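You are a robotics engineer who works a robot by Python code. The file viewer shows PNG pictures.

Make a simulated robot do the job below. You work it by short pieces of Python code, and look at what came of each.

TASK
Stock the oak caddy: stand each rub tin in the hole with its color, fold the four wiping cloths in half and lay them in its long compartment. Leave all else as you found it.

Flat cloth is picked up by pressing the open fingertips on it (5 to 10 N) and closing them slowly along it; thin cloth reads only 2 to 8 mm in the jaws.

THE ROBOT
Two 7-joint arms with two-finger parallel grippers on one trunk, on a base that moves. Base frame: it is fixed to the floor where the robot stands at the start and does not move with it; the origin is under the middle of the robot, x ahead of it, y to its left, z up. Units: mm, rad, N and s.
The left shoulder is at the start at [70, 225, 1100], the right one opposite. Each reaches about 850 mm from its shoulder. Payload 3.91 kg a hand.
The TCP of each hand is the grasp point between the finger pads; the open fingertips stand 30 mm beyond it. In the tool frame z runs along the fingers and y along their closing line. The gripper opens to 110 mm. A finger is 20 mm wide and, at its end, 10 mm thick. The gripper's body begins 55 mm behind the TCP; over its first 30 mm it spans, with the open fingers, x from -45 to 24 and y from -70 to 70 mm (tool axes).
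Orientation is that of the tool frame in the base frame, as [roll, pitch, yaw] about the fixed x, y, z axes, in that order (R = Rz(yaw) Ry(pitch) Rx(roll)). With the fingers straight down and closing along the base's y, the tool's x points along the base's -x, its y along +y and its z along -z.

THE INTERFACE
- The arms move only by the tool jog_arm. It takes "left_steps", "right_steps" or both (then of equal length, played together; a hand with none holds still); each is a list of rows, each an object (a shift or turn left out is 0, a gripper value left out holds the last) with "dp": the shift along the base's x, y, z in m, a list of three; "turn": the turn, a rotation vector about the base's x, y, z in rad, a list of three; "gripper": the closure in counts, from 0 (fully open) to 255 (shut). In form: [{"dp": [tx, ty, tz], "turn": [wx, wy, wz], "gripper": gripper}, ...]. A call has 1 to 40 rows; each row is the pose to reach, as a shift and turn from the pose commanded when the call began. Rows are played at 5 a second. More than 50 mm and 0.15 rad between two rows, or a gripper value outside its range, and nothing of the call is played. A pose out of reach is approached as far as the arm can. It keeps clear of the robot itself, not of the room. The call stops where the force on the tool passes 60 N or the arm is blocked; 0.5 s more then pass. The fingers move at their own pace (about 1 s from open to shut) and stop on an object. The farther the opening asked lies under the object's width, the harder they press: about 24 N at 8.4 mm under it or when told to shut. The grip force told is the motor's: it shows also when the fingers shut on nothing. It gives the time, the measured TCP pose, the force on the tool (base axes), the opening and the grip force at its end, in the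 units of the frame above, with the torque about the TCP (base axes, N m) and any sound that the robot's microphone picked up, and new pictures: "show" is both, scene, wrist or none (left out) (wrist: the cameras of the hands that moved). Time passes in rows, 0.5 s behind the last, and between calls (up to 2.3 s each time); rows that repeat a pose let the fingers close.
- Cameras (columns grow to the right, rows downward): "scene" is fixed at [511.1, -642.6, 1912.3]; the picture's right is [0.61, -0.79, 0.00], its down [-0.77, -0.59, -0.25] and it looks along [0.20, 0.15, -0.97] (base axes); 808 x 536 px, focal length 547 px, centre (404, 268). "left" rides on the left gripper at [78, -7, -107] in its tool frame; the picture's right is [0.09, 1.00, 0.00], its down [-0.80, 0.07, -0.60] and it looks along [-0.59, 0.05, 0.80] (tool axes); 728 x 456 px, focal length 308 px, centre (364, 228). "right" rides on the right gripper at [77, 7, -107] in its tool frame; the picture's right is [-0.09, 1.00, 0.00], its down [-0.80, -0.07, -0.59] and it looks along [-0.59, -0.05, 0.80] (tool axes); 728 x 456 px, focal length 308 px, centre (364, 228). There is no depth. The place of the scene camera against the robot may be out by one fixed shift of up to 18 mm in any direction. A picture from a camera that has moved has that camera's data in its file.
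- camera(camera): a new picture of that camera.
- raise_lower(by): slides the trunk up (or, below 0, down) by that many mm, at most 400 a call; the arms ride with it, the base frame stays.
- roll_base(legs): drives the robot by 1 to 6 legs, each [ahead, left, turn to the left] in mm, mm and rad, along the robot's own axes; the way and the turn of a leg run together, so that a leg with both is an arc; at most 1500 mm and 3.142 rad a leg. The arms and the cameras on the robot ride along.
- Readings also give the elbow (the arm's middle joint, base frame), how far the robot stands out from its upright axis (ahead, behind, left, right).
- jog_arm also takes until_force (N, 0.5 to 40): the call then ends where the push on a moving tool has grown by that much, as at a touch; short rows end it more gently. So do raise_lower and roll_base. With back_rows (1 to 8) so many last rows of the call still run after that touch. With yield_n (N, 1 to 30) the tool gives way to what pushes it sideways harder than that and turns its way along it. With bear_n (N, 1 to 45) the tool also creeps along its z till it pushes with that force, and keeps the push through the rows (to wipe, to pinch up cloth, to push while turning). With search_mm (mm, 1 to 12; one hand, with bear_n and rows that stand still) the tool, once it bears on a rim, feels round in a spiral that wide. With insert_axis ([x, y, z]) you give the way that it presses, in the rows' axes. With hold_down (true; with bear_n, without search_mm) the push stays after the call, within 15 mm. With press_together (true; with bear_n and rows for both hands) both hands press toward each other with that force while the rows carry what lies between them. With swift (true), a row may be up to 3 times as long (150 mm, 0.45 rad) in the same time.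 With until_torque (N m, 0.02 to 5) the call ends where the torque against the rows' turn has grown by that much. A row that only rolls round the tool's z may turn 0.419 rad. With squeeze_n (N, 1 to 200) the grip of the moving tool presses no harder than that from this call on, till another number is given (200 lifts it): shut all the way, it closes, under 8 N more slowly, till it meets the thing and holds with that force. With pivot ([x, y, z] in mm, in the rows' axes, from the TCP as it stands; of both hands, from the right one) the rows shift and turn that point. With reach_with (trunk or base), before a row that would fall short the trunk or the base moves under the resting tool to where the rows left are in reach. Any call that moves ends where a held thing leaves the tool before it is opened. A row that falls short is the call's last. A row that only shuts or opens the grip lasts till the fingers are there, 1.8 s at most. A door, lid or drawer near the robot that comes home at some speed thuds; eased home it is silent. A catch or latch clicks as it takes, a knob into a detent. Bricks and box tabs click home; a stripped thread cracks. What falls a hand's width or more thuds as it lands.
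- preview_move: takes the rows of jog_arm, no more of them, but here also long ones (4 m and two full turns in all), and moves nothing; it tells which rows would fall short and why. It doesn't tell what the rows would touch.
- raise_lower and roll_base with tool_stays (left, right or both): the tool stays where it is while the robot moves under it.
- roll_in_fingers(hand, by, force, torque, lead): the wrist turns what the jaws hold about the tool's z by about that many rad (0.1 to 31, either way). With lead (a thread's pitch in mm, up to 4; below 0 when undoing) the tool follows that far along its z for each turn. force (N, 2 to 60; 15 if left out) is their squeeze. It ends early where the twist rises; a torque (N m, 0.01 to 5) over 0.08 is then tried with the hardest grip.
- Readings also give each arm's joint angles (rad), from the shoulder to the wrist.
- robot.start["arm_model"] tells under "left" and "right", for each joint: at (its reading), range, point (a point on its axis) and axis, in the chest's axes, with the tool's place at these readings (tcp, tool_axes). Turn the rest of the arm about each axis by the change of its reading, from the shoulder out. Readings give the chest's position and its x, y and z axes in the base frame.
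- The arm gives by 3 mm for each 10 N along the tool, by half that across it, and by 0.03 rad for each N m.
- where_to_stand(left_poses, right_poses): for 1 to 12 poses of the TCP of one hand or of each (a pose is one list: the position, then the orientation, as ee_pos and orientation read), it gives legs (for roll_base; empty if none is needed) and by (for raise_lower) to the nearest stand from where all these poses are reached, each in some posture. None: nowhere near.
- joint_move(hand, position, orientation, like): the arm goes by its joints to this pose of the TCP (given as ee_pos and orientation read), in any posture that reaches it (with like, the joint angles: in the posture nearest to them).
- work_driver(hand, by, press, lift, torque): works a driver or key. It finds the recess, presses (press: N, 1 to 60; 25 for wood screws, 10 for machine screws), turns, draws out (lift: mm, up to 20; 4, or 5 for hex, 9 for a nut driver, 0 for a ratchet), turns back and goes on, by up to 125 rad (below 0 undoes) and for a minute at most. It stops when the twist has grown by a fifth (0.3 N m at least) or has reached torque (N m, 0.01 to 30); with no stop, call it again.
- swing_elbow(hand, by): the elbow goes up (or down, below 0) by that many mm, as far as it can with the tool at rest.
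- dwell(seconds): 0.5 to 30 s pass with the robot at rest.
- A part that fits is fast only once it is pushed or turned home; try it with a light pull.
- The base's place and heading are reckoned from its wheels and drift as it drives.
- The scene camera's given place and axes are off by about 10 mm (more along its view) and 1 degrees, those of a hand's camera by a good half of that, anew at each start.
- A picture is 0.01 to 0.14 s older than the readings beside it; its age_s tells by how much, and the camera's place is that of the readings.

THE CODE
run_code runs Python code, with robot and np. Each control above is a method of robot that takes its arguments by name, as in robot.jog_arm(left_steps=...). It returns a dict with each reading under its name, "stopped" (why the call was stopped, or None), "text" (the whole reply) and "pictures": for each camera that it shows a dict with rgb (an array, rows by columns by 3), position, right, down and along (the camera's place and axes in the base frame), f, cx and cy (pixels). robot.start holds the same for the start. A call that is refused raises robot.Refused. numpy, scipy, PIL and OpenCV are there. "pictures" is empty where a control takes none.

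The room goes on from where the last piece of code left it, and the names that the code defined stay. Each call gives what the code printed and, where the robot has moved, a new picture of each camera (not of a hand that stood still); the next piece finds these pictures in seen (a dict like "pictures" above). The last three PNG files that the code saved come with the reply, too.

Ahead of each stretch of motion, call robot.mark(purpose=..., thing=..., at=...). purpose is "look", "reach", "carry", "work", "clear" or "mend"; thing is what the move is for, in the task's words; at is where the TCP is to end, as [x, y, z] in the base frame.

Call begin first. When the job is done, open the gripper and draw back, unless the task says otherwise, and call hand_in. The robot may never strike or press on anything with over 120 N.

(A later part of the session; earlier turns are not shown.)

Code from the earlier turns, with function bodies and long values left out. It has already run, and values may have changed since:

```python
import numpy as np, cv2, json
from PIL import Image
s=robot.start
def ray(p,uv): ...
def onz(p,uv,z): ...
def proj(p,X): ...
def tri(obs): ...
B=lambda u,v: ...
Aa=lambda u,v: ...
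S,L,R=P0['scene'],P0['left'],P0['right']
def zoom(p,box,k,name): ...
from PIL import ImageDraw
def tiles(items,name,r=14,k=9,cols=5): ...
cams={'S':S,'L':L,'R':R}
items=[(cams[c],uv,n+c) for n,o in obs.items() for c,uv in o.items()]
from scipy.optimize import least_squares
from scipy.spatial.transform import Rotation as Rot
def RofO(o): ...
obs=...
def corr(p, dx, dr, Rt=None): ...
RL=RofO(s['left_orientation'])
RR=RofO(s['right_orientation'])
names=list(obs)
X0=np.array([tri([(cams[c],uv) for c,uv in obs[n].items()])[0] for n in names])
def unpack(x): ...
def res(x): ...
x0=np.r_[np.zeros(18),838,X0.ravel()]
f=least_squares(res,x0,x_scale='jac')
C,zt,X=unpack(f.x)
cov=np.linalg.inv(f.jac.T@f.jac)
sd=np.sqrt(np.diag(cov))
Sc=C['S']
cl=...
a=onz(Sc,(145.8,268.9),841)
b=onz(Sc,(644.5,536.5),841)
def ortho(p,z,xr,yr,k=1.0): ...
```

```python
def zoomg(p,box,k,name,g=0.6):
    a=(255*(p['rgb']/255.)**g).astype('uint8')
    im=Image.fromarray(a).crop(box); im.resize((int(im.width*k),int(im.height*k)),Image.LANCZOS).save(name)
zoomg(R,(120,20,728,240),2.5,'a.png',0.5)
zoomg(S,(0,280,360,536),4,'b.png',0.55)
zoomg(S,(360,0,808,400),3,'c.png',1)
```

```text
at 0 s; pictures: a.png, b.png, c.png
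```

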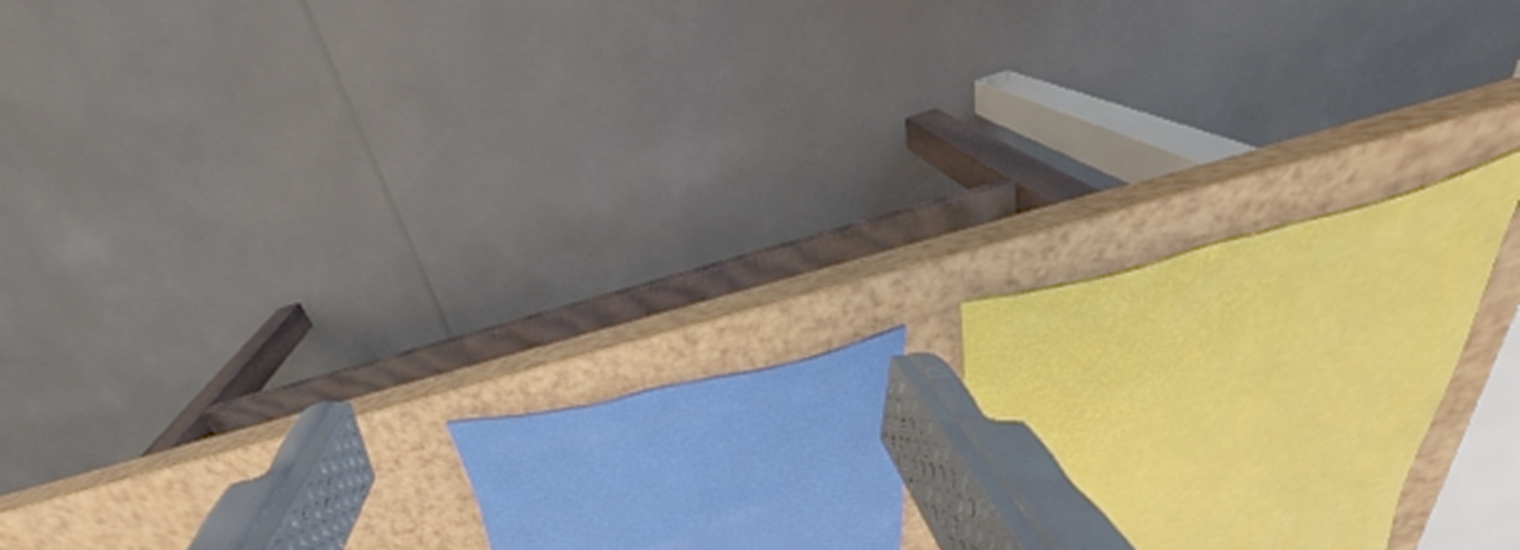

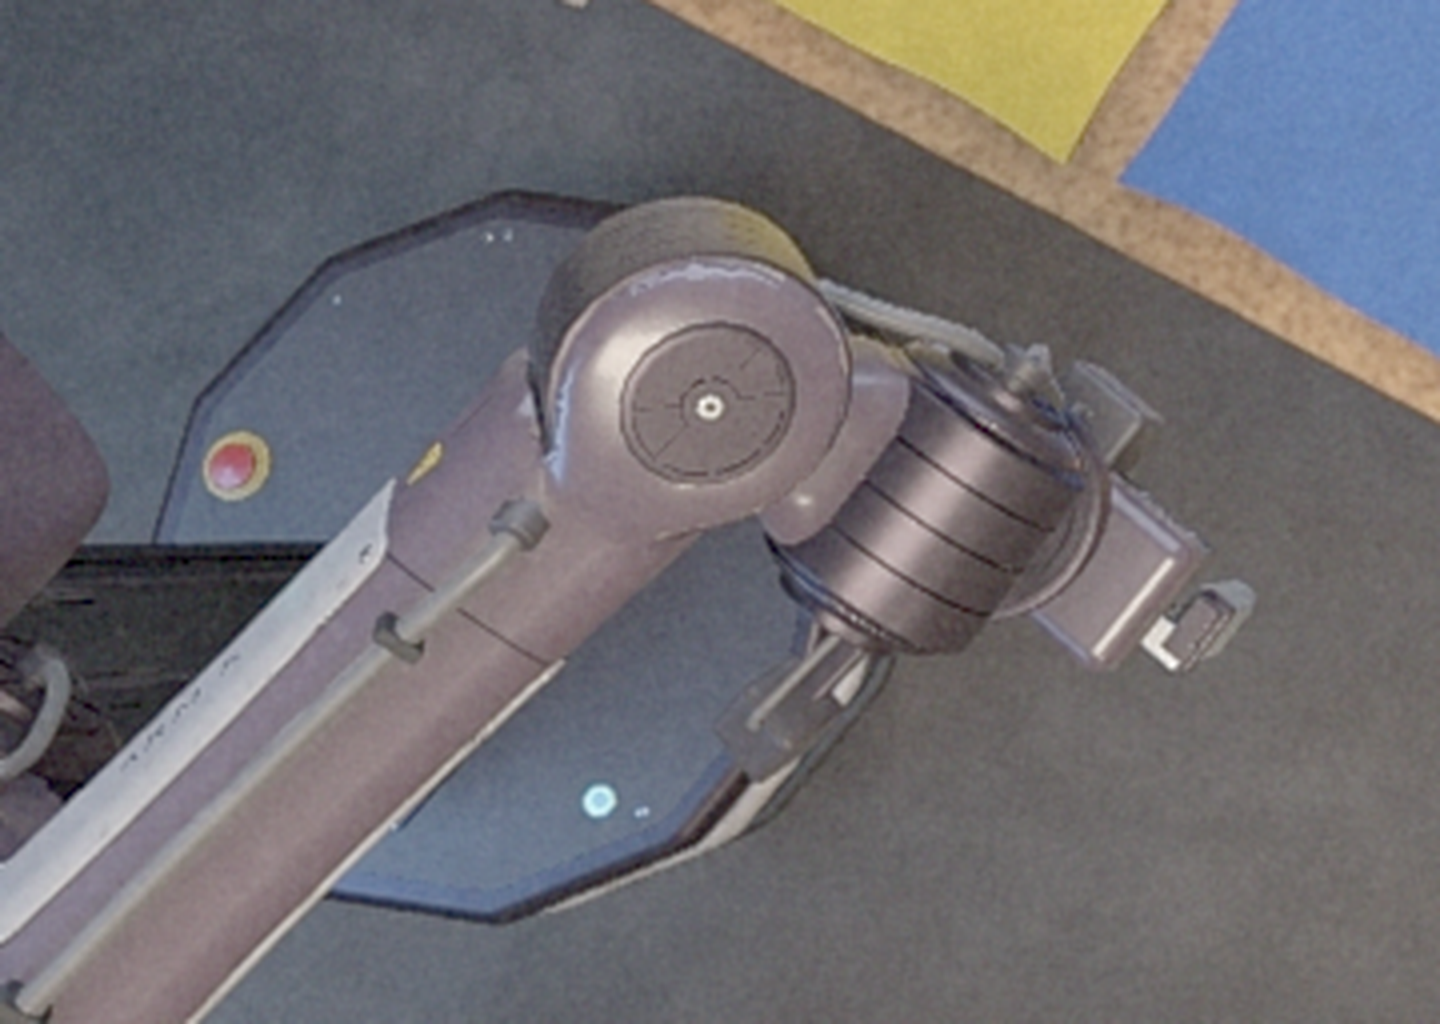

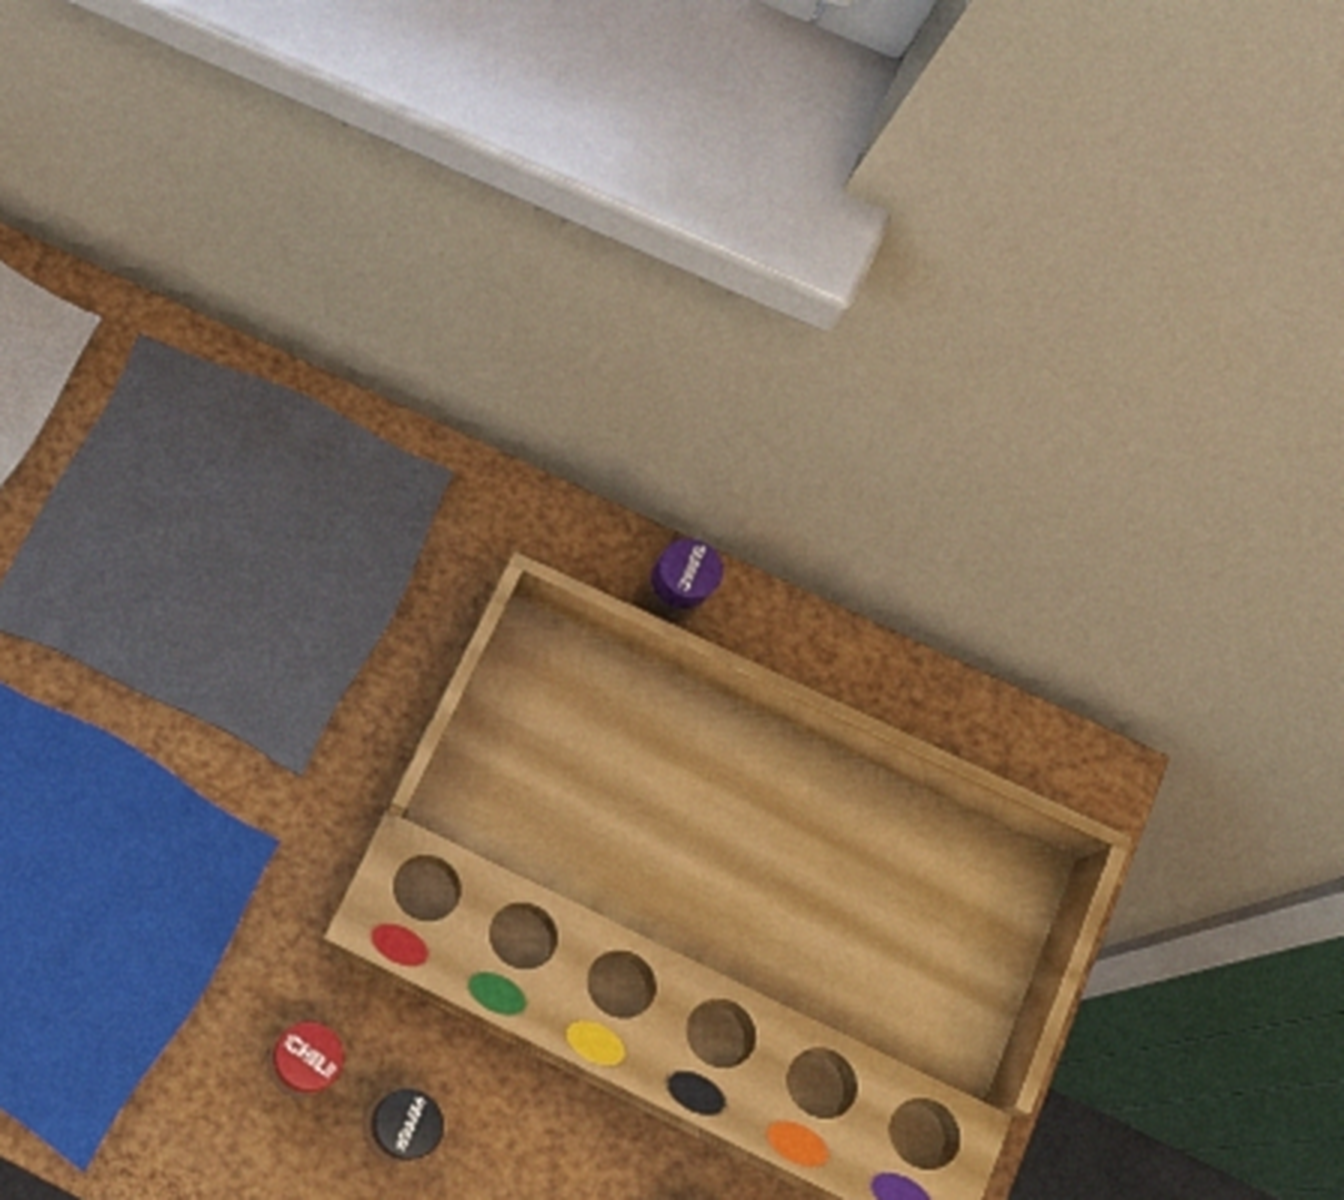

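```python
TH=np.radians(10.95);O=np.array([408.4,-50.,0])
U=np.array([np.cos(TH),np.sin(TH),0]);V=np.array([-np.sin(TH),np.cos(TH),0]);Z=np.array([0,0,1.])
def toT(X): X=np.array(X,float)-O;return np.array([X@U,X@V,X[2]])
def fromT(u,v,z): return O+U*u+V*v+Z*z
def onu(p,uv,u):
    o,d=ray(p,uv);return o+d*(u-(o-O)@U)/(d@U)
Rc=C['R'];Lc=C['L']
a_=lambda u,v:(120+u/2.5,20+v/2.5)
c_=lambda u,v:(360+u/3-.5,v/3-.5)
for uv in[(906,118),(938,108),(906,148),(298,303),(312,323),(975,80)]: print('leg',toT(onz(Rc,a_(*uv),0)))
for uu in(20,40,60,80):
  for uv in[(1012,180),(1015,210),(208,408)]: print('rail',uu,toT(onu(Rc,a_(*uv),uu)))
for uv in[(1052,1092),(1255,1195)]: print('door floor',toT(onz(Sc,c_(*uv),0)))
for uu in (600,620,640):
  w=onu(Sc,c_(888,212),uu);w2=onz(Sc,c_(848,303),w[2]);w3=onu(Sc,c_(830,330),toT(w2)[0])
  print('sill',toT(w),toT(w2),toT(w3),toT(onz(Sc,c_(110,0),w[2])))
b_=lambda u,v:(u/4,280+v/4)
for zz in(150,250,350):
  print(zz,[onz(Sc,b_(*uv),zz)[:2] for uv in[(510,190),(325,260),(195,400),(500,920),(700,850)]])
print(toT([0,0,0]))
for n,X_ in [('chili',(665.4,-654.6,903)),('pepper',(669.6,-726,903)),('maple',(722.8,-905.7,903)),('dill',(636.9,-912.5,903)),('lemon',(681.5,-1004.3,903)),('sumac',(1077,-659.4,903)),('hred',(802.6,-649.1,875)),('hpur',(867.1,-980.4,875))]: print(n,toT(X_))
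for k,v in cl.items(): print(k,np.array([toT(onz(Sc,B(*u),843.5))[:2] for u in v]).ravel())
```

```text
leg [137.9 -56.6   0. ]
leg [137.3 -12.6   0. ]
leg [177.9 -58.8   0. ]
leg [  142.2 -1025.3    -0. ]
leg [  179.2 -1020.3     0. ]
leg [115.8  37.6   0. ]
rail 20 [  20.  -190.9  697.1]
rail 20 [  20.  -209.2  747.5]
rail 20 [  20.  -773.2  703. ]
rail 40 [  40.  -168.1  640.3]
rail 40 [  40.  -188.3  696.3]
rail 40 [  40.  -813.5  646.9]
rail 60 [  60.  -145.3  583.6]
rail 60 [  60.  -167.5  645. ]
rail 60 [  60.  -853.8  590.8]
rail 80 [  80.  -122.4  526.8]
rail 80 [  80.  -146.6  593.7]
rail 80 [  80.  -894.1  534.7]
door floor [  618.1 -1447.6     0. ]
door floor [  613.6 -1688.      0. ]
sill [ 600.  -703.8 1199.6] [ 543.6 -704.7 1199.6] [ 543.6 -705.5 1175.8] [ 535.9 -303.6 1199.6]
sill [ 620.  -707.1 1176. ] [ 561.7 -708.  1176. ] [ 561.7 -708.8 1151.4] [ 553.8 -293.6 1176. ]
sill [ 640.  -710.3 1152.5] [ 579.9 -711.2 1152.5] [ 579.9 -712.1 1127.1] [ 571.7 -283.6 1152.5]
150 [array([159.6, 240.2]), array([ 26.4, 316.9]), array([-114.6,  316.2]), array([-231.6, -151.8]), array([-102.9, -235. ])]
250 [array([180. , 189.9]), array([ 54.4, 262.2]), array([-78.6, 261.6]), array([-188.9, -179.8]), array([ -67.5, -258.3])]
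350 [array([200.5, 139.6]), array([ 82.5, 207.6]), array([-42.6, 207. ]), array([-146.3, -207.9]), array([ -32.2, -281.6])]
[-391.5  126.7    0. ]
chili [ 137.5 -642.4  903. ]
pepper [ 128.  -713.3  903. ]
maple [ 146.1 -899.8  903. ]
dill [  60.5 -890.2  903. ]
lemon [  86.9 -988.8  903. ]
sumac [ 540.7 -725.3  903. ]
hred [ 273.2 -663.1  875. ]
hpur [  273.6 -1000.6   875. ]
Y [  17.5  -22.4   22.9 -273.6  274.2 -268.8  268.9  -19.3]
B [  27.3 -300.5   13.9 -550.5  264.7 -564.4  279.2 -315.6]
W [ 314.   -14.7  305.1 -265.   559.3 -273.8  566.9  -25.1]
G [ 307.6 -308.7  312.5 -557.   563.8 -555.6  559.6 -306.8]
at 0 s; pictures: none, as the robot has not moved
```

```python
from scipy.interpolate import CubicSpline, PchipInterpolator
from scipy.spatial.transform import Slerp
R0=np.column_stack([-U,V,-Z])
def Rt(yaw=0,lean=0,side=0):
    # fingers down; yaw about z; lean: fingers point ahead (+u); side: fingers point left (+v); degrees
    return (Rot.from_rotvec(-V*np.radians(lean))*Rot.from_rotvec(U*np.radians(side))*Rot.from_rotvec(Z*np.radians(yaw))).as_matrix()@R0
st=dict(s)
def pose(h,r=None):
    r=r or st;return np.array(r[h+'_ee_pos'],float),RofO(r[h+'_orientation'])
def cnt(mm): return int(round(np.clip(255*(1-mm/110),0,255)))
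def virt(stand,p,Rm):
    # pose as it would lie for the robot where it stands now, if the robot stood at stand=(u,v)
    x,y,hd=st['robot x, y, heading'];Q=Rot.from_rotvec(Z*(hd-TH)).as_matrix()
    return Q@(p-fromT(stand[0],stand[1],0))+np.array([x,y,0]),Q@Rm
def prev(stand,left=None,right=None):
    kw={}
    for h,ws in(('left',left),('right',right)):
        if ws is None: continue
        p0,Q0=pose(h);rows=[]
        for w,Rm in ws:
            p,Q=(fromT(*w),Rm) if stand is None else virt(stand,fromT(*w),Rm)
            rows.append({'dp':((p-p0)/1000).tolist(),'turn':Rot.from_matrix(Q@Q0.T).as_rotvec().tolist()})
        kw[h+'_steps']=rows
    r=robot.preview_move(**kw);print(r['text']);return r
stand=(-250,-560)
Lw=[((146,-342,1000),Rt(-90))]*12
Rw=[((87,-989,911),Rt(20)),((87,-989,1000),Rt(20)),((273,-798,920),Rt(20)),((128,-713,911),Rt(45)),((273,-866,920),Rt(45)),((146,-900,911),Rt(45)),((273,-933,920),Rt(45)),((60,-890,911),Rt(45)),((60,-890,1000),Rt(45)),((273,-731,920),Rt(45)),((137,-642,911),Rt(45)),((273,-663,920),Rt(45))]
r=prev(stand,Lw,Rw)
print(r.keys())
Rw=[((273,-663,1000),Rt(45)),((480,-725,980),Rt(0,30)),((525,-725,905),Rt(0,30)),((525,-725,985),Rt(0,30)),((260,-1000,985),Rt(0,30)),((260,-1000,910),Rt(0,30))]
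r=prev(stand,Lw[:6],Rw)
for a in range(0,360,45): print(proj(Sc,fromT(-250+290*np.cos(np.radians(a)),-560+290*np.sin(np.radians(a)),0)),end='')
```

```text
left hand would fall short: row 1, 2, 3, 4, 5, 6, 7, 8, 9, 10, 11, 12 (row 1: joint 3, 7 at its end (1 is at the shoulder); short by 234.0 mm and 1.169 rad; another posture of the arm reaches the last pose; with reach_with the robot looks for a place from which the rows are in reach)
right hand would fall short: row 10, 11, 12 (row 10: joint 1, 2, 5 at its end (1 is at the shoulder); short by 11.0 mm and 0.0 rad; the last pose is in reach with the trunk moved by 200.0 mm; with reach_with the robot looks for a place from which the rows are in reach)
dict_keys(['stopped', 'text', 'left hand would fall short', 'right hand would fall short', 'pictures'])
left hand would fall short: row 1, 2, 3, 4, 5, 6 (row 1: joint 3, 7 at its end (1 is at the shoulder); short by 234.0 mm and 1.169 rad; another posture of the arm reaches the last pose; with reach_with the robot looks for a place from which the rows are in reach)
right hand would fall short: row 1, 2, 3, 4, 5 (row 1: joint 2, 5 at its end (1 is at the shoulder); short by 115.0 mm and 0.209 rad; another posture of the arm reaches the last pose; with reach_with the robot looks for a place from which the rows are in reach)
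[403.5 394.5][338.9 388.7][287.  432.3][277.4 503.2][319.1 561. ][388.8 567.9][441.8 519. ][446.4 446.9]
at 0 s; pictures: scene
```

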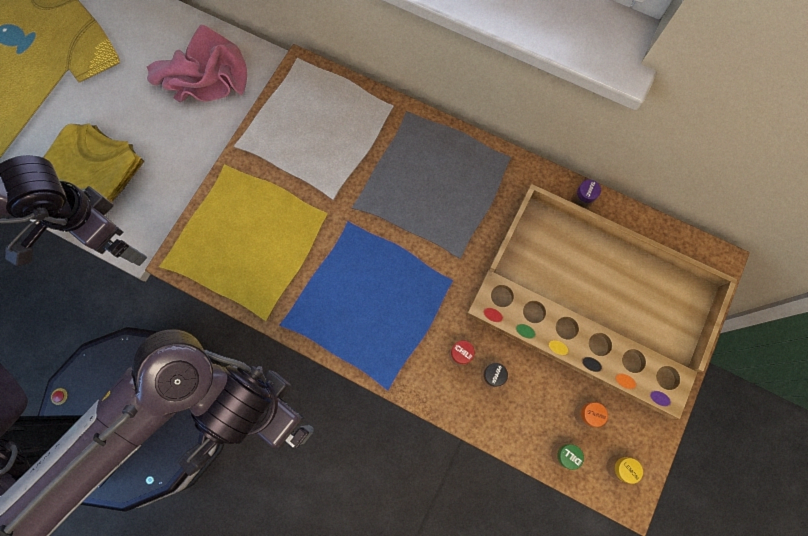

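```python
AM=s['arm_model']
def rod(a,t):
    K=np.array([[0,-a[2],a[1]],[a[2],0,-a[0]],[-a[1],a[0],0]]);return np.eye(3)+np.sin(t)*K+(1-np.cos(t))*K@K
MD={h:dict(at=np.array(m['at']),rg=np.array(m['range']),pt=np.array(m['point']),ax=np.array(m['axis'])/np.linalg.norm(m['axis'],axis=1)[:,None],tcp=np.array(m['tcp']),R=Rot.from_matrix(np.array(m['tool_axes']).T).as_matrix()) for h,m in AM.items()}
def fk(h,q):
    m=MD[h];Rm=np.eye(3);t=np.zeros(3);pts=[];axs=[]
    for i in range(7):
        pts.append(Rm@m['pt'][i]+t);axs.append(Rm@m['ax'][i])
        Q=rod(m['ax'][i],q[i]-m['at'][i]);t=t+Rm@(m['pt'][i]-Q@m['pt'][i]);Rm=Rm@Q
    return Rm@m['tcp']+t,Rm@m['R'],np.array(pts),np.array(axs)
def ik(h,p,Rm,q0,it=80,center=0.0):
    q=np.array(q0,float);rg=MD[h]['rg']
    for k in range(it):
        t,Q,pts,axs=fk(h,q)
        e=np.r_[(p-t)/300,Rot.from_matrix(Rm@Q.T).as_rotvec()]
        if np.linalg.norm(e)<1e-4 and (center==0 or k>it-10): break
        J=np.vstack([np.cross(axs,t-pts).T/300,axs.T])
        n=np.linalg.norm(e)
        if n>.4:e=e*.4/n
        act=np.ones(7,bool)
        for _ in range(3):
            Ja=J*act;Jp=Ja.T@np.linalg.inv(Ja@Ja.T+1e-3*np.eye(6));dq=Jp@e
            bad=((q+dq<rg[:,0])|(q+dq>rg[:,1]))&act
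            if not bad.any():break
            act&=~bad
        q=np.clip(q+dq,rg[:,0],rg[:,1])
    t,Q,pts,axs=fk(h,q)
    return q,np.linalg.norm(p-t)+300*np.linalg.norm(Rot.from_matrix(Rm@Q.T).as_rotvec()),pts
RT=np.column_stack([U,V,Z])
def chest(stand,w,Rm): return np.array(w,float)-np.array([stand[0]+2.5,stand[1],stand[2]]),RT.T@Rm
rng=np.random.default_rng(0)
def sols(h,stand,w,Rm,n=40):
    p,Q=chest(stand,w,Rm);rg=MD[h]['rg'];out=[]
    for i in range(n):
        q,e,pts=ik(h,p,Q,rng.uniform(rg[:,0],rg[:,1]),60)
        if e<1: out.append((np.min(np.minimum(q-rg[:,0],rg[:,1]-q)),q,pts[3]+np.array(stand)))
    return sorted(out,key=lambda a:-a[0])
def show(h,stand,w,Rm,n=30,m=3):
    o=sols(h,stand,w,Rm,n);print(h,stand,w,len(o))
    for a in o[:m]: print('   %.2f'%a[0],np.round(a[1],2).tolist(),np.round(a[2]).tolist())
import time;t0=time.time()
for hz in(1100,1300,1420):
    stand=(-250,-560,hz)
    for w,Rm in[((87,-989,911),Rt(20)),((137,-642,911),Rt(45)),((273,-663,1000),Rt(45)),((525,-725,905),Rt(0,30)),((146,-522,873),Rt(90))]:
        show('right',stand,w,Rm,m=2)
print(time.time()-t0)
```

```text
right (-250, -560, 1100) (87, -989, 911) 11
   0.34 [0.15, 2.18, -0.3, 2.14, -1.13, 0.44, 1.75] [-190.0, -1031.0, 1270.0]
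   0.14 [2.32, -0.26, 2.0, 2.16, 0.99, 0.49, 2.48] [37.0, -724.0, 1296.0]
right (-250, -560, 1100) (137, -642, 911) 4
   0.37 [2.28, 0.45, -2.09, 2.11, -1.1, 0.46, 2.38] [32.0, -898.0, 1276.0]
   0.12 [2.06, 0.53, -1.84, 2.08, -1.35, 0.36, 2.32] [56.0, -917.0, 1223.0]
right (-250, -560, 1100) (273, -663, 1000) 2
   0.26 [2.4, 0.24, -2.31, 1.53, -1.12, 0.82, 1.96] [24.0, -838.0, 1311.0]
   0.23 [2.34, 0.27, -2.21, 1.5, -1.24, 0.76, 1.9] [35.0, -847.0, 1297.0]
right (-250, -560, 1100) (525, -725, 905) 14
   0.49 [1.29, 0.14, -0.46, 0.59, -0.97, -1.07, 1.17] [108.0, -815.0, 1035.0]
   0.47 [1.14, 0.07, -0.2, 0.76, -0.68, -1.3, 0.79] [97.0, -799.0, 994.0]
right (-250, -560, 1100) (146, -522, 873) 7
   0.45 [2.17, 0.05, -2.06, 1.83, -0.98, 0.47, 1.77] [70.0, -779.0, 1262.0]
   0.23 [1.98, 0.11, -1.87, 1.78, -1.24, 0.35, 1.67] [94.0, -797.0, 1215.0]
right (-250, -560, 1300) (87, -989, 911) 18
   0.54 [-0.61, 1.85, -0.03, 1.95, -0.88, -0.01, 1.68] [-121.0, -1071.0, 1357.0]
   0.52 [-0.63, 1.96, -0.09, 1.96, -0.77, 0.04, 1.74] [-102.0, -1061.0, 1381.0]
right (-250, -560, 1300) (137, -642, 911) 6
   0.28 [1.54, 0.47, -1.97, 1.88, -1.18, -0.15, 2.17] [92.0, -902.0, 1285.0]
   0.22 [1.47, 0.49, -1.89, 1.87, -1.24, -0.19, 2.14] [88.0, -908.0, 1268.0]
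right (-250, -560, 1300) (273, -663, 1000) 5
   0.37 [1.9, 0.32, -2.2, 1.52, -1.07, 0.34, 1.97] [94.0, -861.0, 1384.0]
   0.33 [1.85, 0.34, -2.12, 1.51, -1.13, 0.3, 1.94] [96.0, -868.0, 1372.0]
right (-250, -560, 1300) (525, -725, 905) 18
   0.34 [1.01, -0.05, -0.16, 0.37, -0.05, -0.86, 0.21] [80.0, -764.0, 1158.0]
   0.33 [1.01, -0.04, -0.21, 0.36, -0.11, -0.85, 0.28] [81.0, -768.0, 1160.0]
right (-250, -560, 1300) (146, -522, 873) 12
   0.29 [1.68, -0.09, -2.27, 1.57, -0.86, 0.11, 1.66] [113.0, -741.0, 1321.0]
   0.22 [0.11, -0.08, -0.68, 1.64, 0.04, -1.78, -0.93] [-134.0, -745.0, 1007.0]
right (-250, -560, 1420) (87, -989, 911) 19
   0.61 [0.81, 1.34, -1.55, 1.64, -0.86, -0.2, 1.45] [-118.0, -1070.0, 1361.0]
   0.49 [0.28, 1.29, -0.9, 1.62, -0.98, -0.29, 1.35] [-144.0, -1067.0, 1331.0]
right (-250, -560, 1420) (137, -642, 911) 13
   0.45 [1.23, 0.4, -1.98, 1.58, -1.02, -0.31, 1.94] [81.0, -884.0, 1320.0]
   0.44 [-0.1, 0.04, -0.41, 1.68, -0.04, -1.57, -0.34] [-195.0, -787.0, 1121.0]
right (-250, -560, 1420) (273, -663, 1000) 12
   0.39 [1.52, 0.31, -2.05, 1.29, -1.08, 0.08, 1.8] [107.0, -857.0, 1397.0]
   0.36 [1.5, 0.32, -2.01, 1.29, -1.1, 0.06, 1.78] [106.0, -860.0, 1392.0]
right (-250, -560, 1420) (525, -725, 905) 0
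right (-250, -560, 1420) (146, -522, 873) 15
   0.39 [0.34, -0.01, -0.74, 1.16, -0.98, -1.31, 0.1] [-70.0, -766.0, 1143.0]
   0.37 [1.15, -0.03, -2.03, 1.15, -1.0, -0.21, 1.21] [86.0, -757.0, 1291.0]
4.9004528522491455
at 0 s; pictures: none, as the robot has not moved
```

```python
def family(h,stand,w,Rm,q0,step=0.08,n=80):
    p,Q=chest(stand,w,Rm);rg=MD[h]['rg'];q0,e,_=ik(h,p,Q,q0,200)
    if e>1: return None
    res=[]
    for sg in(1,-1):
        q=q0.copy();pv=None;L_=[]
        for k in range(n):
            t,Qq,pts,axs=fk(h,q);J=np.vstack([np.cross(axs,t-pts).T/300,axs.T]);nv=np.linalg.svd(J)[2][-1]
            nv=nv*sg*np.sign(nv[0]) if pv is None else nv*np.sign(nv@pv)
            pv=nv;qn=q+step*nv
            if (qn<rg[:,0]).any() or (qn>rg[:,1]).any(): break
            q,e,pts=ik(h,p,Q,qn,10);L_.append((np.min(np.minimum(q-rg[:,0],rg[:,1]-q)),q,pts[3]+np.array(stand)))
        res.append(L_)
    return res[1][::-1]+res[0]
def showf(h,stand,w,Rm,q0,m=5):
    F=family(h,stand,w,Rm,q0)
    if not F: print(h,stand,w,'none');return
    print(h,stand,w,'len',len(F),'best %.2f'%max(a[0] for a in F))
    for i in np.linspace(0,len(F)-1,m).astype(int): a=F[i];print('   %.2f'%a[0],np.round(a[1],2).tolist(),np.round(a[2]).tolist())
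qd=[0.2,0.2,-0.3,1.5,-0.2,-1.5,0]
for hz in(1280,1380):
    stand=(-250,-560,hz)
    for w,Rm in[((174,-1044,1106),Rt(0)),((87,-989,911),Rt(20)),((137,-642,911),Rt(45)),((273,-663,1000),Rt(45)),((146,-522,873),Rt(90)),((146,-522,1050),Rt(90))]:
        showf('right',stand,w,Rm,qd,4)
    showf('right',(-180,-432,hz),(436,-522,873),Rt(90),qd,4)
    showf('right',(-180,-432,hz),(436,-522,1050),Rt(90),qd,4)
```

```text
right (-250, -560, 1280) (174, -1044, 1106) none
right (-250, -560, 1280) (87, -989, 911) len 19 best 0.04
   0.00 [-0.17, 0.19, 0.41, 2.02, 0.61, -2.01, -1.31] [-215.0, -849.0, 989.0]
   0.03 [-0.11, 0.04, 0.56, 2.04, 0.23, -1.97, -1.12] [-199.0, -805.0, 982.0]
   0.04 [-0.02, -0.09, 0.72, 2.04, -0.15, -1.97, -0.93] [-173.0, -769.0, 981.0]
   0.01 [0.13, -0.21, 0.92, 2.02, -0.58, -2.0, -0.72] [-131.0, -737.0, 988.0]
right (-250, -560, 1280) (137, -642, 911) len 19 best 0.04
   0.00 [-0.09, -0.23, -0.17, 1.98, -0.61, -2.01, -0.06] [-190.0, -710.0, 989.0]
   0.04 [-0.06, -0.05, -0.35, 2.01, -0.16, -1.97, -0.29] [-183.0, -762.0, 981.0]
   0.04 [0.0, 0.09, -0.5, 2.0, 0.22, -1.97, -0.48] [-165.0, -801.0, 981.0]
   0.00 [0.11, 0.21, -0.67, 1.98, 0.59, -2.0, -0.67] [-136.0, -834.0, 989.0]
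right (-250, -560, 1280) (273, -663, 1000) none
right (-250, -560, 1280) (146, -522, 873) len 39 best 0.17
   0.01 [0.08, -0.39, -0.25, 1.56, -1.14, -1.96, -0.16] [-142.0, -665.0, 1007.0]
   0.16 [0.08, -0.16, -0.55, 1.67, -0.34, -1.85, -0.68] [-141.0, -725.0, 989.0]
   0.15 [0.2, -0.03, -0.83, 1.66, 0.49, -1.85, -1.21] [-109.0, -759.0, 991.0]
   0.00 [0.45, 0.02, -1.14, 1.53, 1.27, -2.01, -1.71] [-45.0, -770.0, 1014.0]
right (-250, -560, 1280) (146, -522, 1050) none
right (-180, -432, 1280) (436, -522, 873) len 96 best 0.37
   0.01 [0.98, -0.39, 0.2, 0.47, 1.28, -1.17, -2.61] [129.0, -544.0, 1142.0]
   0.26 [0.66, -0.14, -0.15, 0.96, -0.2, -1.64, -1.16] [85.0, -610.0, 1060.0]
   0.11 [1.19, -0.01, -0.93, 0.34, -1.35, -0.7, 0.15] [169.0, -635.0, 1180.0]
   0.04 [1.6, -0.06, -2.53, 0.82, -0.79, 0.63, 1.12] [186.0, -626.0, 1275.0]
right (-180, -432, 1280) (436, -522, 1050) none
right (-250, -560, 1380) (174, -1044, 1106) none
right (-250, -560, 1380) (87, -989, 911) len 46 best 0.32
   0.04 [-0.1, 0.24, 0.21, 1.65, 1.43, -1.83, -1.97] [-192.0, -860.0, 1090.0]
   0.31 [-0.14, -0.01, 0.5, 1.8, 0.5, -1.69, -1.35] [-207.0, -790.0, 1081.0]
   0.27 [-0.05, -0.13, 0.79, 1.8, -0.45, -1.69, -0.7] [-185.0, -759.0, 1081.0]
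   0.04 [0.21, -0.15, 1.13, 1.65, -1.43, -1.83, -0.04] [-111.0, -755.0, 1090.0]
right (-250, -560, 1380) (137, -642, 911) len 47 best 0.32
   0.01 [0.2, 0.17, -0.89, 1.61, 1.45, -1.84, -1.36] [-111.0, -820.0, 1091.0]
   0.31 [-0.04, 0.1, -0.58, 1.77, 0.54, -1.7, -0.74] [-178.0, -802.0, 1081.0]
   0.31 [-0.11, -0.03, -0.28, 1.77, -0.47, -1.69, -0.04] [-195.0, -769.0, 1081.0]
   0.01 [-0.0, -0.27, 0.04, 1.61, -1.45, -1.84, 0.62] [-163.0, -704.0, 1091.0]
right (-250, -560, 1380) (273, -663, 1000) len 38 best 0.14
   0.01 [0.53, 0.08, -0.68, 1.37, 1.15, -1.99, -1.32] [-18.0, -795.0, 1130.0]
   0.13 [0.37, -0.02, -0.4, 1.5, 0.43, -1.88, -0.82] [-58.0, -770.0, 1108.0]
   0.14 [0.33, -0.15, -0.13, 1.51, -0.32, -1.87, -0.31] [-69.0, -737.0, 1107.0]
   0.01 [0.43, -0.33, 0.22, 1.37, -1.16, -2.0, 0.27] [-46.0, -690.0, 1130.0]
right (-250, -560, 1380) (146, -522, 873) len 91 best 0.40
   0.03 [0.14, -0.38, -0.63, 1.19, 1.37, -1.35, -2.24] [-128.0, -662.0, 1111.0]
   0.32 [0.11, -0.08, -0.62, 1.42, -0.28, -1.56, -0.67] [-134.0, -748.0, 1086.0]
   0.06 [0.68, 0.07, -1.14, 1.17, -1.4, -0.92, 0.81] [13.0, -785.0, 1154.0]
   0.03 [1.57, -0.26, -2.53, 1.39, -0.61, 0.15, 1.73] [103.0, -694.0, 1365.0]
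right (-250, -560, 1380) (146, -522, 1050) none
right (-180, -432, 1380) (436, -522, 873) len 35 best 0.31
   0.01 [1.04, -0.28, 0.25, 0.04, 0.66, -0.96, -2.03] [146.0, -576.0, 1251.0]
   0.16 [0.78, -0.24, -0.08, 0.48, 0.37, -1.26, -1.7] [105.0, -583.0, 1188.0]
   0.28 [0.77, -0.13, -0.22, 0.52, -0.23, -1.29, -1.11] [107.0, -613.0, 1181.0]
   0.03 [1.05, -0.13, -0.48, 0.06, -0.67, -0.97, -0.64] [152.0, -607.0, 1249.0]
right (-180, -432, 1380) (436, -522, 1050) len 52 best 0.17
   0.01 [0.97, -0.22, -0.47, 0.64, 1.46, -1.84, -2.58] [136.0, -581.0, 1231.0]
   0.16 [0.73, -0.13, -0.35, 1.07, 0.55, -1.84, -1.76] [99.0, -610.0, 1174.0]
   0.17 [0.71, -0.19, -0.02, 1.08, -0.49, -1.84, -0.95] [95.0, -598.0, 1172.0]
   0.01 [0.97, -0.18, 0.21, 0.64, -1.46, -1.84, -0.09] [142.0, -605.0, 1230.0]
at 0 s; pictures: none, as the robot has not moved
```

```python
def relax(h,p,Q,q,n=3,step=0.05):
    rg=MD[h]['rg']
    cost=lambda q:np.sum(1/(q-rg[:,0]+.05)+1/(rg[:,1]-q+.05))
    q,e,pts=ik(h,p,Q,q,25)
    for k in range(n):
        t,Qq,pts_,axs=fk(h,q);J=np.vstack([np.cross(axs,t-pts_).T/300,axs.T]);nv=np.linalg.svd(J)[2][-1]
        c=[cost(np.clip(q+a*nv,rg[:,0],rg[:,1])) for a in(-step,0,step)];i=int(np.argmin(c))
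        if i==1:break
        q,e,pts=ik(h,p,Q,np.clip(q+(i-1)*step*nv,rg[:,0],rg[:,1]),8)
    return q,e,pts
def track(h,stand,ws,q0,verbose=False):
    rg=MD[h]['rg'];q=np.array(q0,float);out=[]
    p0,Q0=chest(stand,*ws[0]);q,e,pts=ik(h,p0,Q0,q,150);q,e,pts=relax(h,p0,Q0,q,30)
    for w,Rm in ws:
        p1,Q1=chest(stand,w,Rm);rv=Rot.from_matrix(Q1@Q0.T).as_rotvec();n=int(max(np.linalg.norm(p1-p0)/35,np.linalg.norm(rv)/.12))+1;em=0;mm=9
        for k in range(1,n+1):
            q,e,pts=relax(h,p0+(p1-p0)*k/n,Rot.from_rotvec(rv*k/n).as_matrix()@Q0,q);em=max(em,e);mm=min(mm,np.min(np.minimum(q-rg[:,0],rg[:,1]-q)))
        p0,Q0=p1,Q1;out.append((em,mm))
        if verbose: print('  ',w,'e%.0f m%.2f'%(em,mm),np.round(q,2).tolist(),np.round(pts[3]+np.array(stand)).tolist())
    return np.array(out),q
def tinpath(y=45):
    T=[((87,-989),(273,-798)),((128,-713),(273,-866)),((146,-900),(273,-933)),((60,-890),(273,-731)),((137,-642),(273,-663))];ws=[]
    for a,b in T: ws+=[(a+(1000,),Rt(y)),(a+(911,),Rt(y)),(a+(1000,),Rt(y)),(b+(1000,),Rt(y)),(b+(917,),Rt(y)),(b+(980,),Rt(y))]
    return ws
qup=[2.0,0.4,-2.1,1.8,-1.0,0.3,2.0]
for v in(-560,-650,-740,-800):
  for hz in(1200,1300,1380):
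    o,q=track('right',(-240,v,hz),tinpath(70),qup);print(v,hz,'err %.0f margin %.2f'%(o[:,0].max(),o[:,1].min()))
```

```text
-560 1200 err 119 margin 0.05
-560 1300 err 167 margin 0.01
-560 1380 err 0 margin 0.06
-650 1200 err 188 margin 0.00
-650 1300 err 0 margin 0.03
-650 1380 err 0 margin 0.23
-740 1200 err 0 margin 0.02
-740 1300 err 0 margin 0.10
-740 1380 err 0 margin 0.12
-800 1200 err 0 margin 0.00
-800 1300 err 28 margin 0.00
-800 1380 err 40 margin 0.00
at 0 s; pictures: none, as the robot has not moved
```

```python
for ub in(-240,-200,-170):
  for hz in(1100,1200,1300):
    ws=[((146,-90,1000),Rt(90)),((146,-90,873),Rt(90)),((146,-90,1080),Rt(90)),((436,-90,1080),Rt(90)),((436,-90,873),Rt(90)),((436,-90,1080),Rt(90)),((475,-90,1010),Rt(90)),((340,-90,890),Rt(90)),((340,-90,1010),Rt(90)),((475,-90,890),Rt(90))]
    o,q=track('right',(ub,0,hz),ws,qup);print(ub,hz,np.round(o[:,0]).tolist(),np.round(o[:,1],2).tolist())
```

```text
-240 1100 [0.0, 0.0, 0.0, 74.0, 60.0, 78.0, 86.0, 60.0, 0.0, 63.0] [0.32, 0.33, 0.24, 0.06, 0.07, 0.07, 0.08, 0.03, 0.21, 0.03]
-240 1200 [0.0, 0.0, 0.0, 38.0, 29.0, 61.0, 64.0, 40.0, 0.0, 64.0] [0.37, 0.36, 0.32, 0.03, 0.03, 0.03, 0.11, 0.11, 0.29, 0.07]
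-240 1300 [0.0, 0.0, 0.0, 27.0, 45.0, 35.0, 58.0, 37.0, 0.0, 86.0] [0.36, 0.37, 0.36, 0.19, 0.06, 0.03, 0.09, 0.11, 0.32, 0.17]
-200 1100 [0.0, 0.0, 0.0, 46.0, 30.0, 42.0, 54.0, 19.0, 0.0, 46.0] [0.3, 0.25, 0.22, 0.09, 0.07, 0.07, 0.07, 0.06, 0.27, 0.08]
-200 1200 [0.0, 0.0, 0.0, 0.0, 0.0, 0.0, 48.0, 0.0, 0.0, 25.0] [0.25, 0.26, 0.25, 0.05, 0.13, 0.05, 0.0, 0.07, 0.32, 0.17]
-200 1300 [0.0, 0.0, 0.0, 0.0, 0.0, 0.0, 35.0, 0.0, 0.0, 38.0] [0.32, 0.36, 0.26, 0.23, 0.06, 0.23, 0.04, 0.13, 0.34, 0.11]
-170 1100 [0.0, 0.0, 0.0, 23.0, 0.0, 17.0, 17.0, 0.0, 0.0, 0.0] [0.21, 0.15, 0.15, 0.1, 0.05, 0.05, 0.05, 0.11, 0.31, 0.18]
-170 1200 [0.0, 0.0, 0.0, 0.0, 0.0, 0.0, 0.0, 0.0, 0.0, 0.0] [0.15, 0.16, 0.15, 0.19, 0.24, 0.2, 0.14, 0.26, 0.33, 0.24]
-170 1300 [0.0, 0.0, 0.0, 0.0, 0.0, 0.0, 0.0, 0.0, 0.0, 2.0] [0.23, 0.28, 0.16, 0.26, 0.3, 0.29, 0.24, 0.31, 0.34, 0.02]
at 0 s; pictures: none, as the robot has not moved
```

```python
def sumpath(l=30,y=0):
    return [((400,-700,1000),Rt(y+20,l*.7)),((490,-725,985),Rt(y,l)),((531,-725,912),Rt(y,l)),((525,-725,990),Rt(y,l)),((264,-1000,1000),Rt(y,l)),((264,-1000,918),Rt(y,l))]
for u in(-220,-190):
 for v in(-640,-700):
  for hz in(1280,1340):
    o,q=track('right',(u,v,hz),tinpath(60)+sumpath(30),qup);print(u,v,hz,'tins err %.0f margin %.2f'%(o[:30,0].max(),o[:30,1].min()),int(np.argmin(o[:30,1])),np.round(o[30:,0]).tolist(),np.round(o[30:,1],2).tolist())
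```

```text
-220 -640 1280 tins err 196 margin 0.00 0 [158.0, 187.0, 254.0, 239.0, 175.0, 0.0] [0.04, 0.04, 0.06, 0.06, 0.06, 0.24]
-220 -640 1340 tins err 0 margin 0.06 3 [0.0, 0.0, 0.0, 0.0, 0.0, 0.0] [0.36, 0.38, 0.17, 0.37, 0.11, 0.2]
-220 -700 1280 tins err 33 margin 0.03 19 [0.0, 0.0, 0.0, 0.0, 0.0, 0.0] [0.33, 0.32, 0.17, 0.29, 0.19, 0.17]
-220 -700 1340 tins err 0 margin 0.09 18 [0.0, 0.0, 15.0, 1.0, 0.0, 0.0] [0.34, 0.36, 0.17, 0.09, 0.17, 0.21]
-190 -640 1280 tins err 194 margin 0.00 10 [155.0, 179.0, 247.0, 231.0, 166.0, 0.0] [0.07, 0.08, 0.08, 0.08, 0.04, 0.34]
-190 -640 1340 tins err 0 margin 0.00 18 [0.0, 0.0, 0.0, 0.0, 0.0, 0.0] [0.37, 0.38, 0.48, 0.53, 0.01, 0.13]
-190 -700 1280 tins err 66 margin 0.00 21 [0.0, 0.0, 0.0, 0.0, 0.0, 0.0] [0.32, 0.32, 0.37, 0.41, 0.06, 0.34]
-190 -700 1340 tins err 0 margin 0.01 18 [0.0, 0.0, 0.0, 0.0, 0.0, 0.0] [0.34, 0.35, 0.21, 0.34, 0.08, 0.27]
at 0 s; pictures: none, as the robot has not moved
```

```python
LOG=[]
def upd(r,quiet=False):
    global st
    st={**st,**{k:v for k,v in r.items() if k not in('pictures',)}}
    if not quiet:
        print('t',r.get('t'),'stopped',r.get('stopped'))
        for h in('left','right'):
            if h+'_ee_pos' in r: print(' ',h,'T',toT(r[h+'_ee_pos']),'F',r.get(h+'_contact_force'),'open',r.get(h+'_opening'),r.get(h+'_gripper_force'),'q',np.round(r.get(h+'_joint angles',[0]),2).tolist())
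        x,y,hd=st['robot x, y, heading'];print('  base',toT([x,y,0])[:2],'hd %.1f'%np.degrees(hd-TH),'chest z',st['chest position'][2],[ (k,r[k]) for k in r if 'sound' in k or 'heard' in k])
    return r
def leg_to(u,v,hd_t=TH):
    x,y,hd=st['robot x, y, heading'];d=fromT(u,v,0)[:2]-[x,y];ph=hd_t-hd;a=hd+ph/2
    l=np.array([[np.cos(a),np.sin(a)],[-np.sin(a),np.cos(a)]])@d/np.sinc(ph/2/np.pi)
    return [float(l[0]),float(l[1]),float(ph)]
PIC={}
def snap(name,cam):
    r=robot.camera(camera=cam);p=dict(r['pictures'][cam]);p['cam']=cam
    if cam!='scene': p['tcp'],p['Rt']=pose(cam,r if cam+'_ee_pos' in r else None)
    p['base']=list(st['robot x, y, heading']);PIC[name]=p;return p
for n,p,h in(('S0',S,'scene'),('L0',L,'left'),('R0',R,'right')):
    q=dict(p);q['cam']=h;q['base']=s['robot x, y, heading']
    if h!='scene':q['tcp'],q['Rt']=pose(h,s)
    PIC[n]=q
robot.mark(purpose='reach',thing='yellow rub tin',at=fromT(174,-1154,1106).tolist())
lg=leg_to(-230,-670);print(lg)
r=upd(robot.roll_base(legs=[lg]));print(r['text'])
snap('L1','left');snap('R1','right');snap('S1','scene')
```

```text
[233.1829313967834, -784.02057353485, 0.18511355309337907]
t 5.1 stopped None
  left T [ 190.9 -789.  1058.8] F [-0.8, -1.2, 1.6] open 110.0 0.1 q [2.75, -0.17, -2.32, 1.56, -0.44, 1.16, -2.74]
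  right T [  139.4 -1191.4  1106.6] F [0.0, -0.4, 0.2] open 110.0 0.1 q [-0.09, 2.52, -0.01, 1.52, -1.47, 0.96, 1.62]
  base [-242.7 -692.1] hd -2.5 chest z 1100.2 []
t: 5.1
left_ee_pos: [745.7, -788.4, 1058.8]
left_orientation: [3.14, -0.002, -2.998]
left_contact_force: [-0.8, -1.2, 1.6]
left_wrist_torque: [0.31, -0.18, -0.01]
left_opening: 110.0
left_gripper_force: 0.1
left_joint angles: [2.749, -0.169, -2.321, 1.559, -0.445, 1.155, -2.735]
left_elbow: [473.0, -587.0, 1366.0]
right_ee_pos: [771.6, -1193.2, 1106.6]
right_orientation: [3.14, 0.0, -2.998]
right_contact_force: [0.0, -0.4, 0.2]
right_wrist_torque: [0.2, -0.01, 0.19]
right_opening: 110.0
right_gripper_force: 0.1
right_joint angles: [-0.091, 2.525, -0.009, 1.525, -1.466, 0.955, 1.623]
right_elbow: [471.0, -1152.0, 1342.0]
trunk travel left (down, up): [-595.0, 345.0]
robot x, y, heading: [301.6, -775.6, 0.147]
stands out: [480.0, 260.0, 290.0, 550.0]
chest position: [306.2, -774.7, 1100.2]
chest axes: [[0.9897, 0.1432, -0.003], [-0.1432, 0.9897, 0.0015], [0.0032, -0.0011, 1.0]]
at 5 s; pictures: scene, right, left
```

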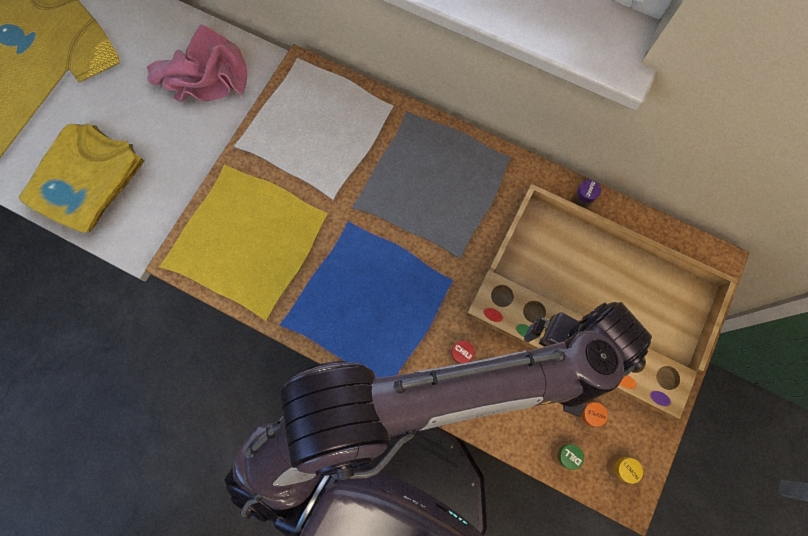

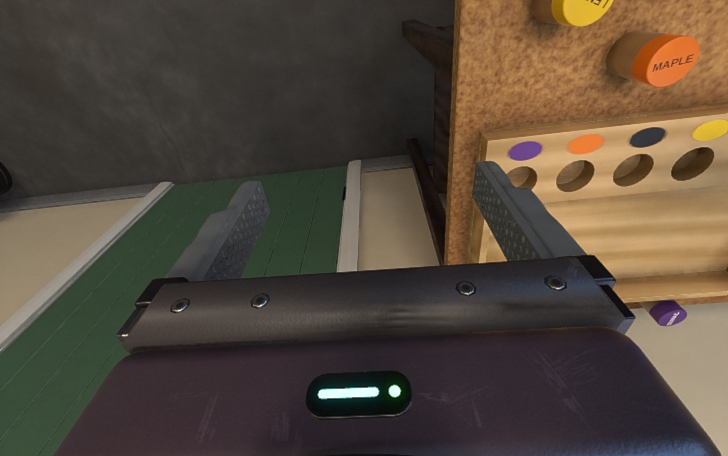

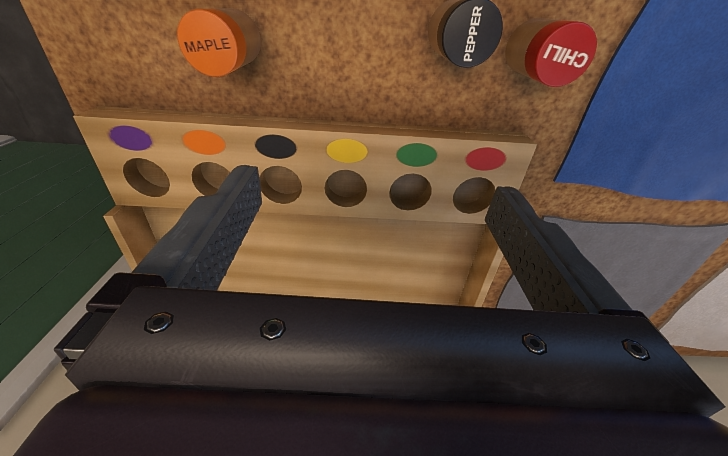

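```python
robot.mark(purpose='reach',thing='yellow rub tin',at=(np.array(st['right_ee_pos'])+[0,0,240]).tolist())
r=upd(robot.raise_lower(by=240))
snap('L2','left');snap('R2','right');snap('S2','scene')
x,y,hd=st['robot x, y, heading'];bT=toT([x,y,0]);stand=(bT[0],bT[1],1340)
o,q=track('right',stand,tinpath(60)+sumpath(30),qup,True)
show('left',stand,(146,-342,1020),Rt(-90),60,6)
```

```text
t 8.6 stopped None
  left T [ 191.6 -790.7 1297.8] F [-0.9, -1.7, 1.2] open 110.0 0.0 q [2.75, -0.17, -2.32, 1.56, -0.45, 1.15, -2.74]
  right T [  139.7 -1192.6  1345.4] F [-1.4, -0.2, -0.6] open 110.0 0.2 q [-0.09, 2.52, -0.01, 1.53, -1.47, 0.95, 1.62]
  base [-242.7 -692.2] hd -2.5 chest z 1339.9 []
   (87, -989, 1000) e0 m0.19 [1.77, 1.32, -2.1, 2.23, -1.27, -0.16, 1.4] [-86.0, -1201.0, 1350.0]
   (87, -989, 911) e0 m0.26 [1.29, 1.25, -1.89, 2.05, -1.08, -0.33, 1.25] [-70.0, -1194.0, 1305.0]
   (87, -989, 1000) e0 m0.17 [1.67, 1.34, -1.99, 2.23, -1.3, -0.17, 1.39] [-89.0, -1202.0, 1342.0]
   (273, -798, 1000) e0 m0.22 [1.74, 0.36, -2.09, 1.49, -1.12, 0.2, 1.65] [108.0, -1005.0, 1381.0]
   (273, -798, 917) e0 m0.36 [1.51, 0.33, -2.04, 1.33, -1.08, 0.06, 1.55] [112.0, -996.0, 1314.0]
   (273, -798, 980) e0 m0.35 [1.68, 0.36, -2.08, 1.46, -1.12, 0.16, 1.63] [110.0, -1004.0, 1364.0]
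   (128, -713, 1000) e0 m0.36 [1.79, 0.23, -2.07, 1.93, -1.08, 0.06, 2.18] [114.0, -966.0, 1398.0]
   (128, -713, 911) e0 m0.37 [1.48, 0.23, -2.04, 1.74, -1.1, -0.16, 2.01] [118.0, -967.0, 1306.0]
   (128, -713, 1000) e0 m0.37 [1.79, 0.23, -2.07, 1.93, -1.08, 0.06, 2.18] [114.0, -966.0, 1398.0]
   (273, -866, 1000) e0 m0.33 [1.75, 0.54, -2.11, 1.55, -1.13, 0.17, 1.52] [87.0, -1055.0, 1380.0]
   (273, -866, 917) e0 m0.36 [1.49, 0.52, -2.0, 1.38, -1.1, 0.02, 1.41] [92.0, -1047.0, 1312.0]
   (273, -866, 980) e0 m0.34 [1.69, 0.54, -2.08, 1.52, -1.12, 0.13, 1.5] [89.0, -1054.0, 1364.0]
   (146, -900, 1000) e0 m0.29 [1.78, 0.88, -2.11, 2.07, -1.18, -0.05, 1.67] [25.0, -1135.0, 1375.0]
   (146, -900, 911) e0 m0.31 [1.43, 0.85, -1.99, 1.89, -1.1, -0.24, 1.52] [31.0, -1129.0, 1305.0]
   (146, -900, 1000) e0 m0.31 [1.81, 0.87, -2.14, 2.08, -1.16, -0.04, 1.67] [26.0, -1134.0, 1380.0]
   (273, -933, 1000) e0 m0.31 [1.75, 0.7, -2.11, 1.55, -1.15, 0.15, 1.37] [61.0, -1096.0, 1375.0]
   (273, -933, 917) e0 m0.34 [1.48, 0.67, -1.99, 1.4, -1.1, 0.01, 1.27] [68.0, -1087.0, 1312.0]
   (273, -933, 980) e0 m0.33 [1.69, 0.7, -2.08, 1.52, -1.14, 0.11, 1.35] [64.0, -1094.0, 1361.0]
   (60, -890, 1000) e0 m0.15 [1.76, 0.97, -2.13, 2.36, -1.21, -0.19, 1.85] [7.0, -1152.0, 1367.0]
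   (60, -890, 911) e0 m0.22 [1.35, 0.95, -1.99, 2.15, -1.11, -0.43, 1.65] [6.0, -1149.0, 1292.0]
   (60, -890, 1000) e0 m0.15 [1.76, 0.97, -2.12, 2.36, -1.21, -0.19, 1.85] [6.0, -1152.0, 1366.0]
   (273, -731, 1000) e0 m0.25 [1.73, 0.17, -2.09, 1.38, -1.11, 0.25, 1.75] [120.0, -949.0, 1380.0]
   (273, -731, 917) e0 m0.36 [1.49, 0.15, -2.02, 1.2, -1.1, 0.09, 1.62] [121.0, -941.0, 1308.0]
   (273, -731, 980) e0 m0.36 [1.68, 0.17, -2.08, 1.35, -1.11, 0.21, 1.73] [122.0, -947.0, 1363.0]
   (137, -642, 1000) e0 m0.36 [1.76, 0.01, -2.02, 1.72, -1.1, 0.13, 2.22] [120.0, -900.0, 1390.0]
   (137, -642, 911) e0 m0.34 [1.46, 0.01, -2.01, 1.53, -1.12, -0.09, 2.05] [121.0, -899.0, 1300.0]
   (137, -642, 1000) e0 m0.36 [1.76, 0.01, -2.02, 1.72, -1.1, 0.13, 2.22] [120.0, -900.0, 1389.0]
   (273, -663, 1000) e0 m0.35 [1.71, -0.04, -2.09, 1.21, -1.12, 0.31, 1.81] [121.0, -886.0, 1374.0]
   (273, -663, 917) e0 m0.33 [1.45, -0.07, -2.02, 1.01, -1.13, 0.13, 1.65] [119.0, -877.0, 1298.0]
   (273, -663, 980) e0 m0.35 [1.65, -0.04, -2.08, 1.18, -1.12, 0.27, 1.78] [122.0, -884.0, 1357.0]
   (400, -700, 1000) e0 m0.34 [1.47, 0.06, -1.74, 0.93, -1.13, -0.25, 2.08] [122.0, -914.0, 1308.0]
   (490, -725, 985) e0 m0.35 [1.28, -0.06, -1.33, 0.45, -0.86, -0.52, 1.77] [111.0, -879.0, 1260.0]
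   (531, -725, 912) e37 m0.15 [1.04, -0.23, -0.4, 0.21, -0.02, -0.74, 0.47] [84.0, -839.0, 1212.0]
   (525, -725, 990) e27 m0.16 [1.14, -0.24, -0.38, 0.24, -0.07, -0.9, 0.5] [95.0, -837.0, 1238.0]
   (264, -1000, 1000) e0 m0.22 [0.07, -0.18, 0.48, 1.97, -0.62, -1.48, 0.11] [-136.0, -870.0, 1046.0]
   (264, -1000, 918) e0 m0.30 [-0.07, 0.15, 0.27, 1.79, -0.71, -1.15, 0.51] [-176.0, -965.0, 1044.0]
left (np.float64(-242.70390473014731), np.float64(-692.2005089775214), 1340) (146, -342, 1020) 21
   0.42 [-0.72, 2.14, 0.27, 2.05, -0.92, 0.14, 0.82] [-52.0, -215.0, 1453.0]
   0.42 [-0.73, 2.12, 0.3, 2.05, -0.95, 0.13, 0.8] [-54.0, -211.0, 1447.0]
   0.36 [-0.69, 2.2, 0.2, 2.06, -0.85, 0.17, 0.84] [-46.0, -225.0, 1467.0]
   0.36 [-0.79, 2.04, 0.4, 2.04, -1.03, 0.1, 0.77] [-61.0, -201.0, 1428.0]
   0.32 [-0.83, 2.01, 0.46, 2.04, -1.08, 0.08, 0.76] [-65.0, -197.0, 1418.0]
   0.28 [-0.87, 1.98, 0.52, 2.03, -1.11, 0.07, 0.75] [-67.0, -194.0, 1410.0]
at 9 s; pictures: scene, right, left
```

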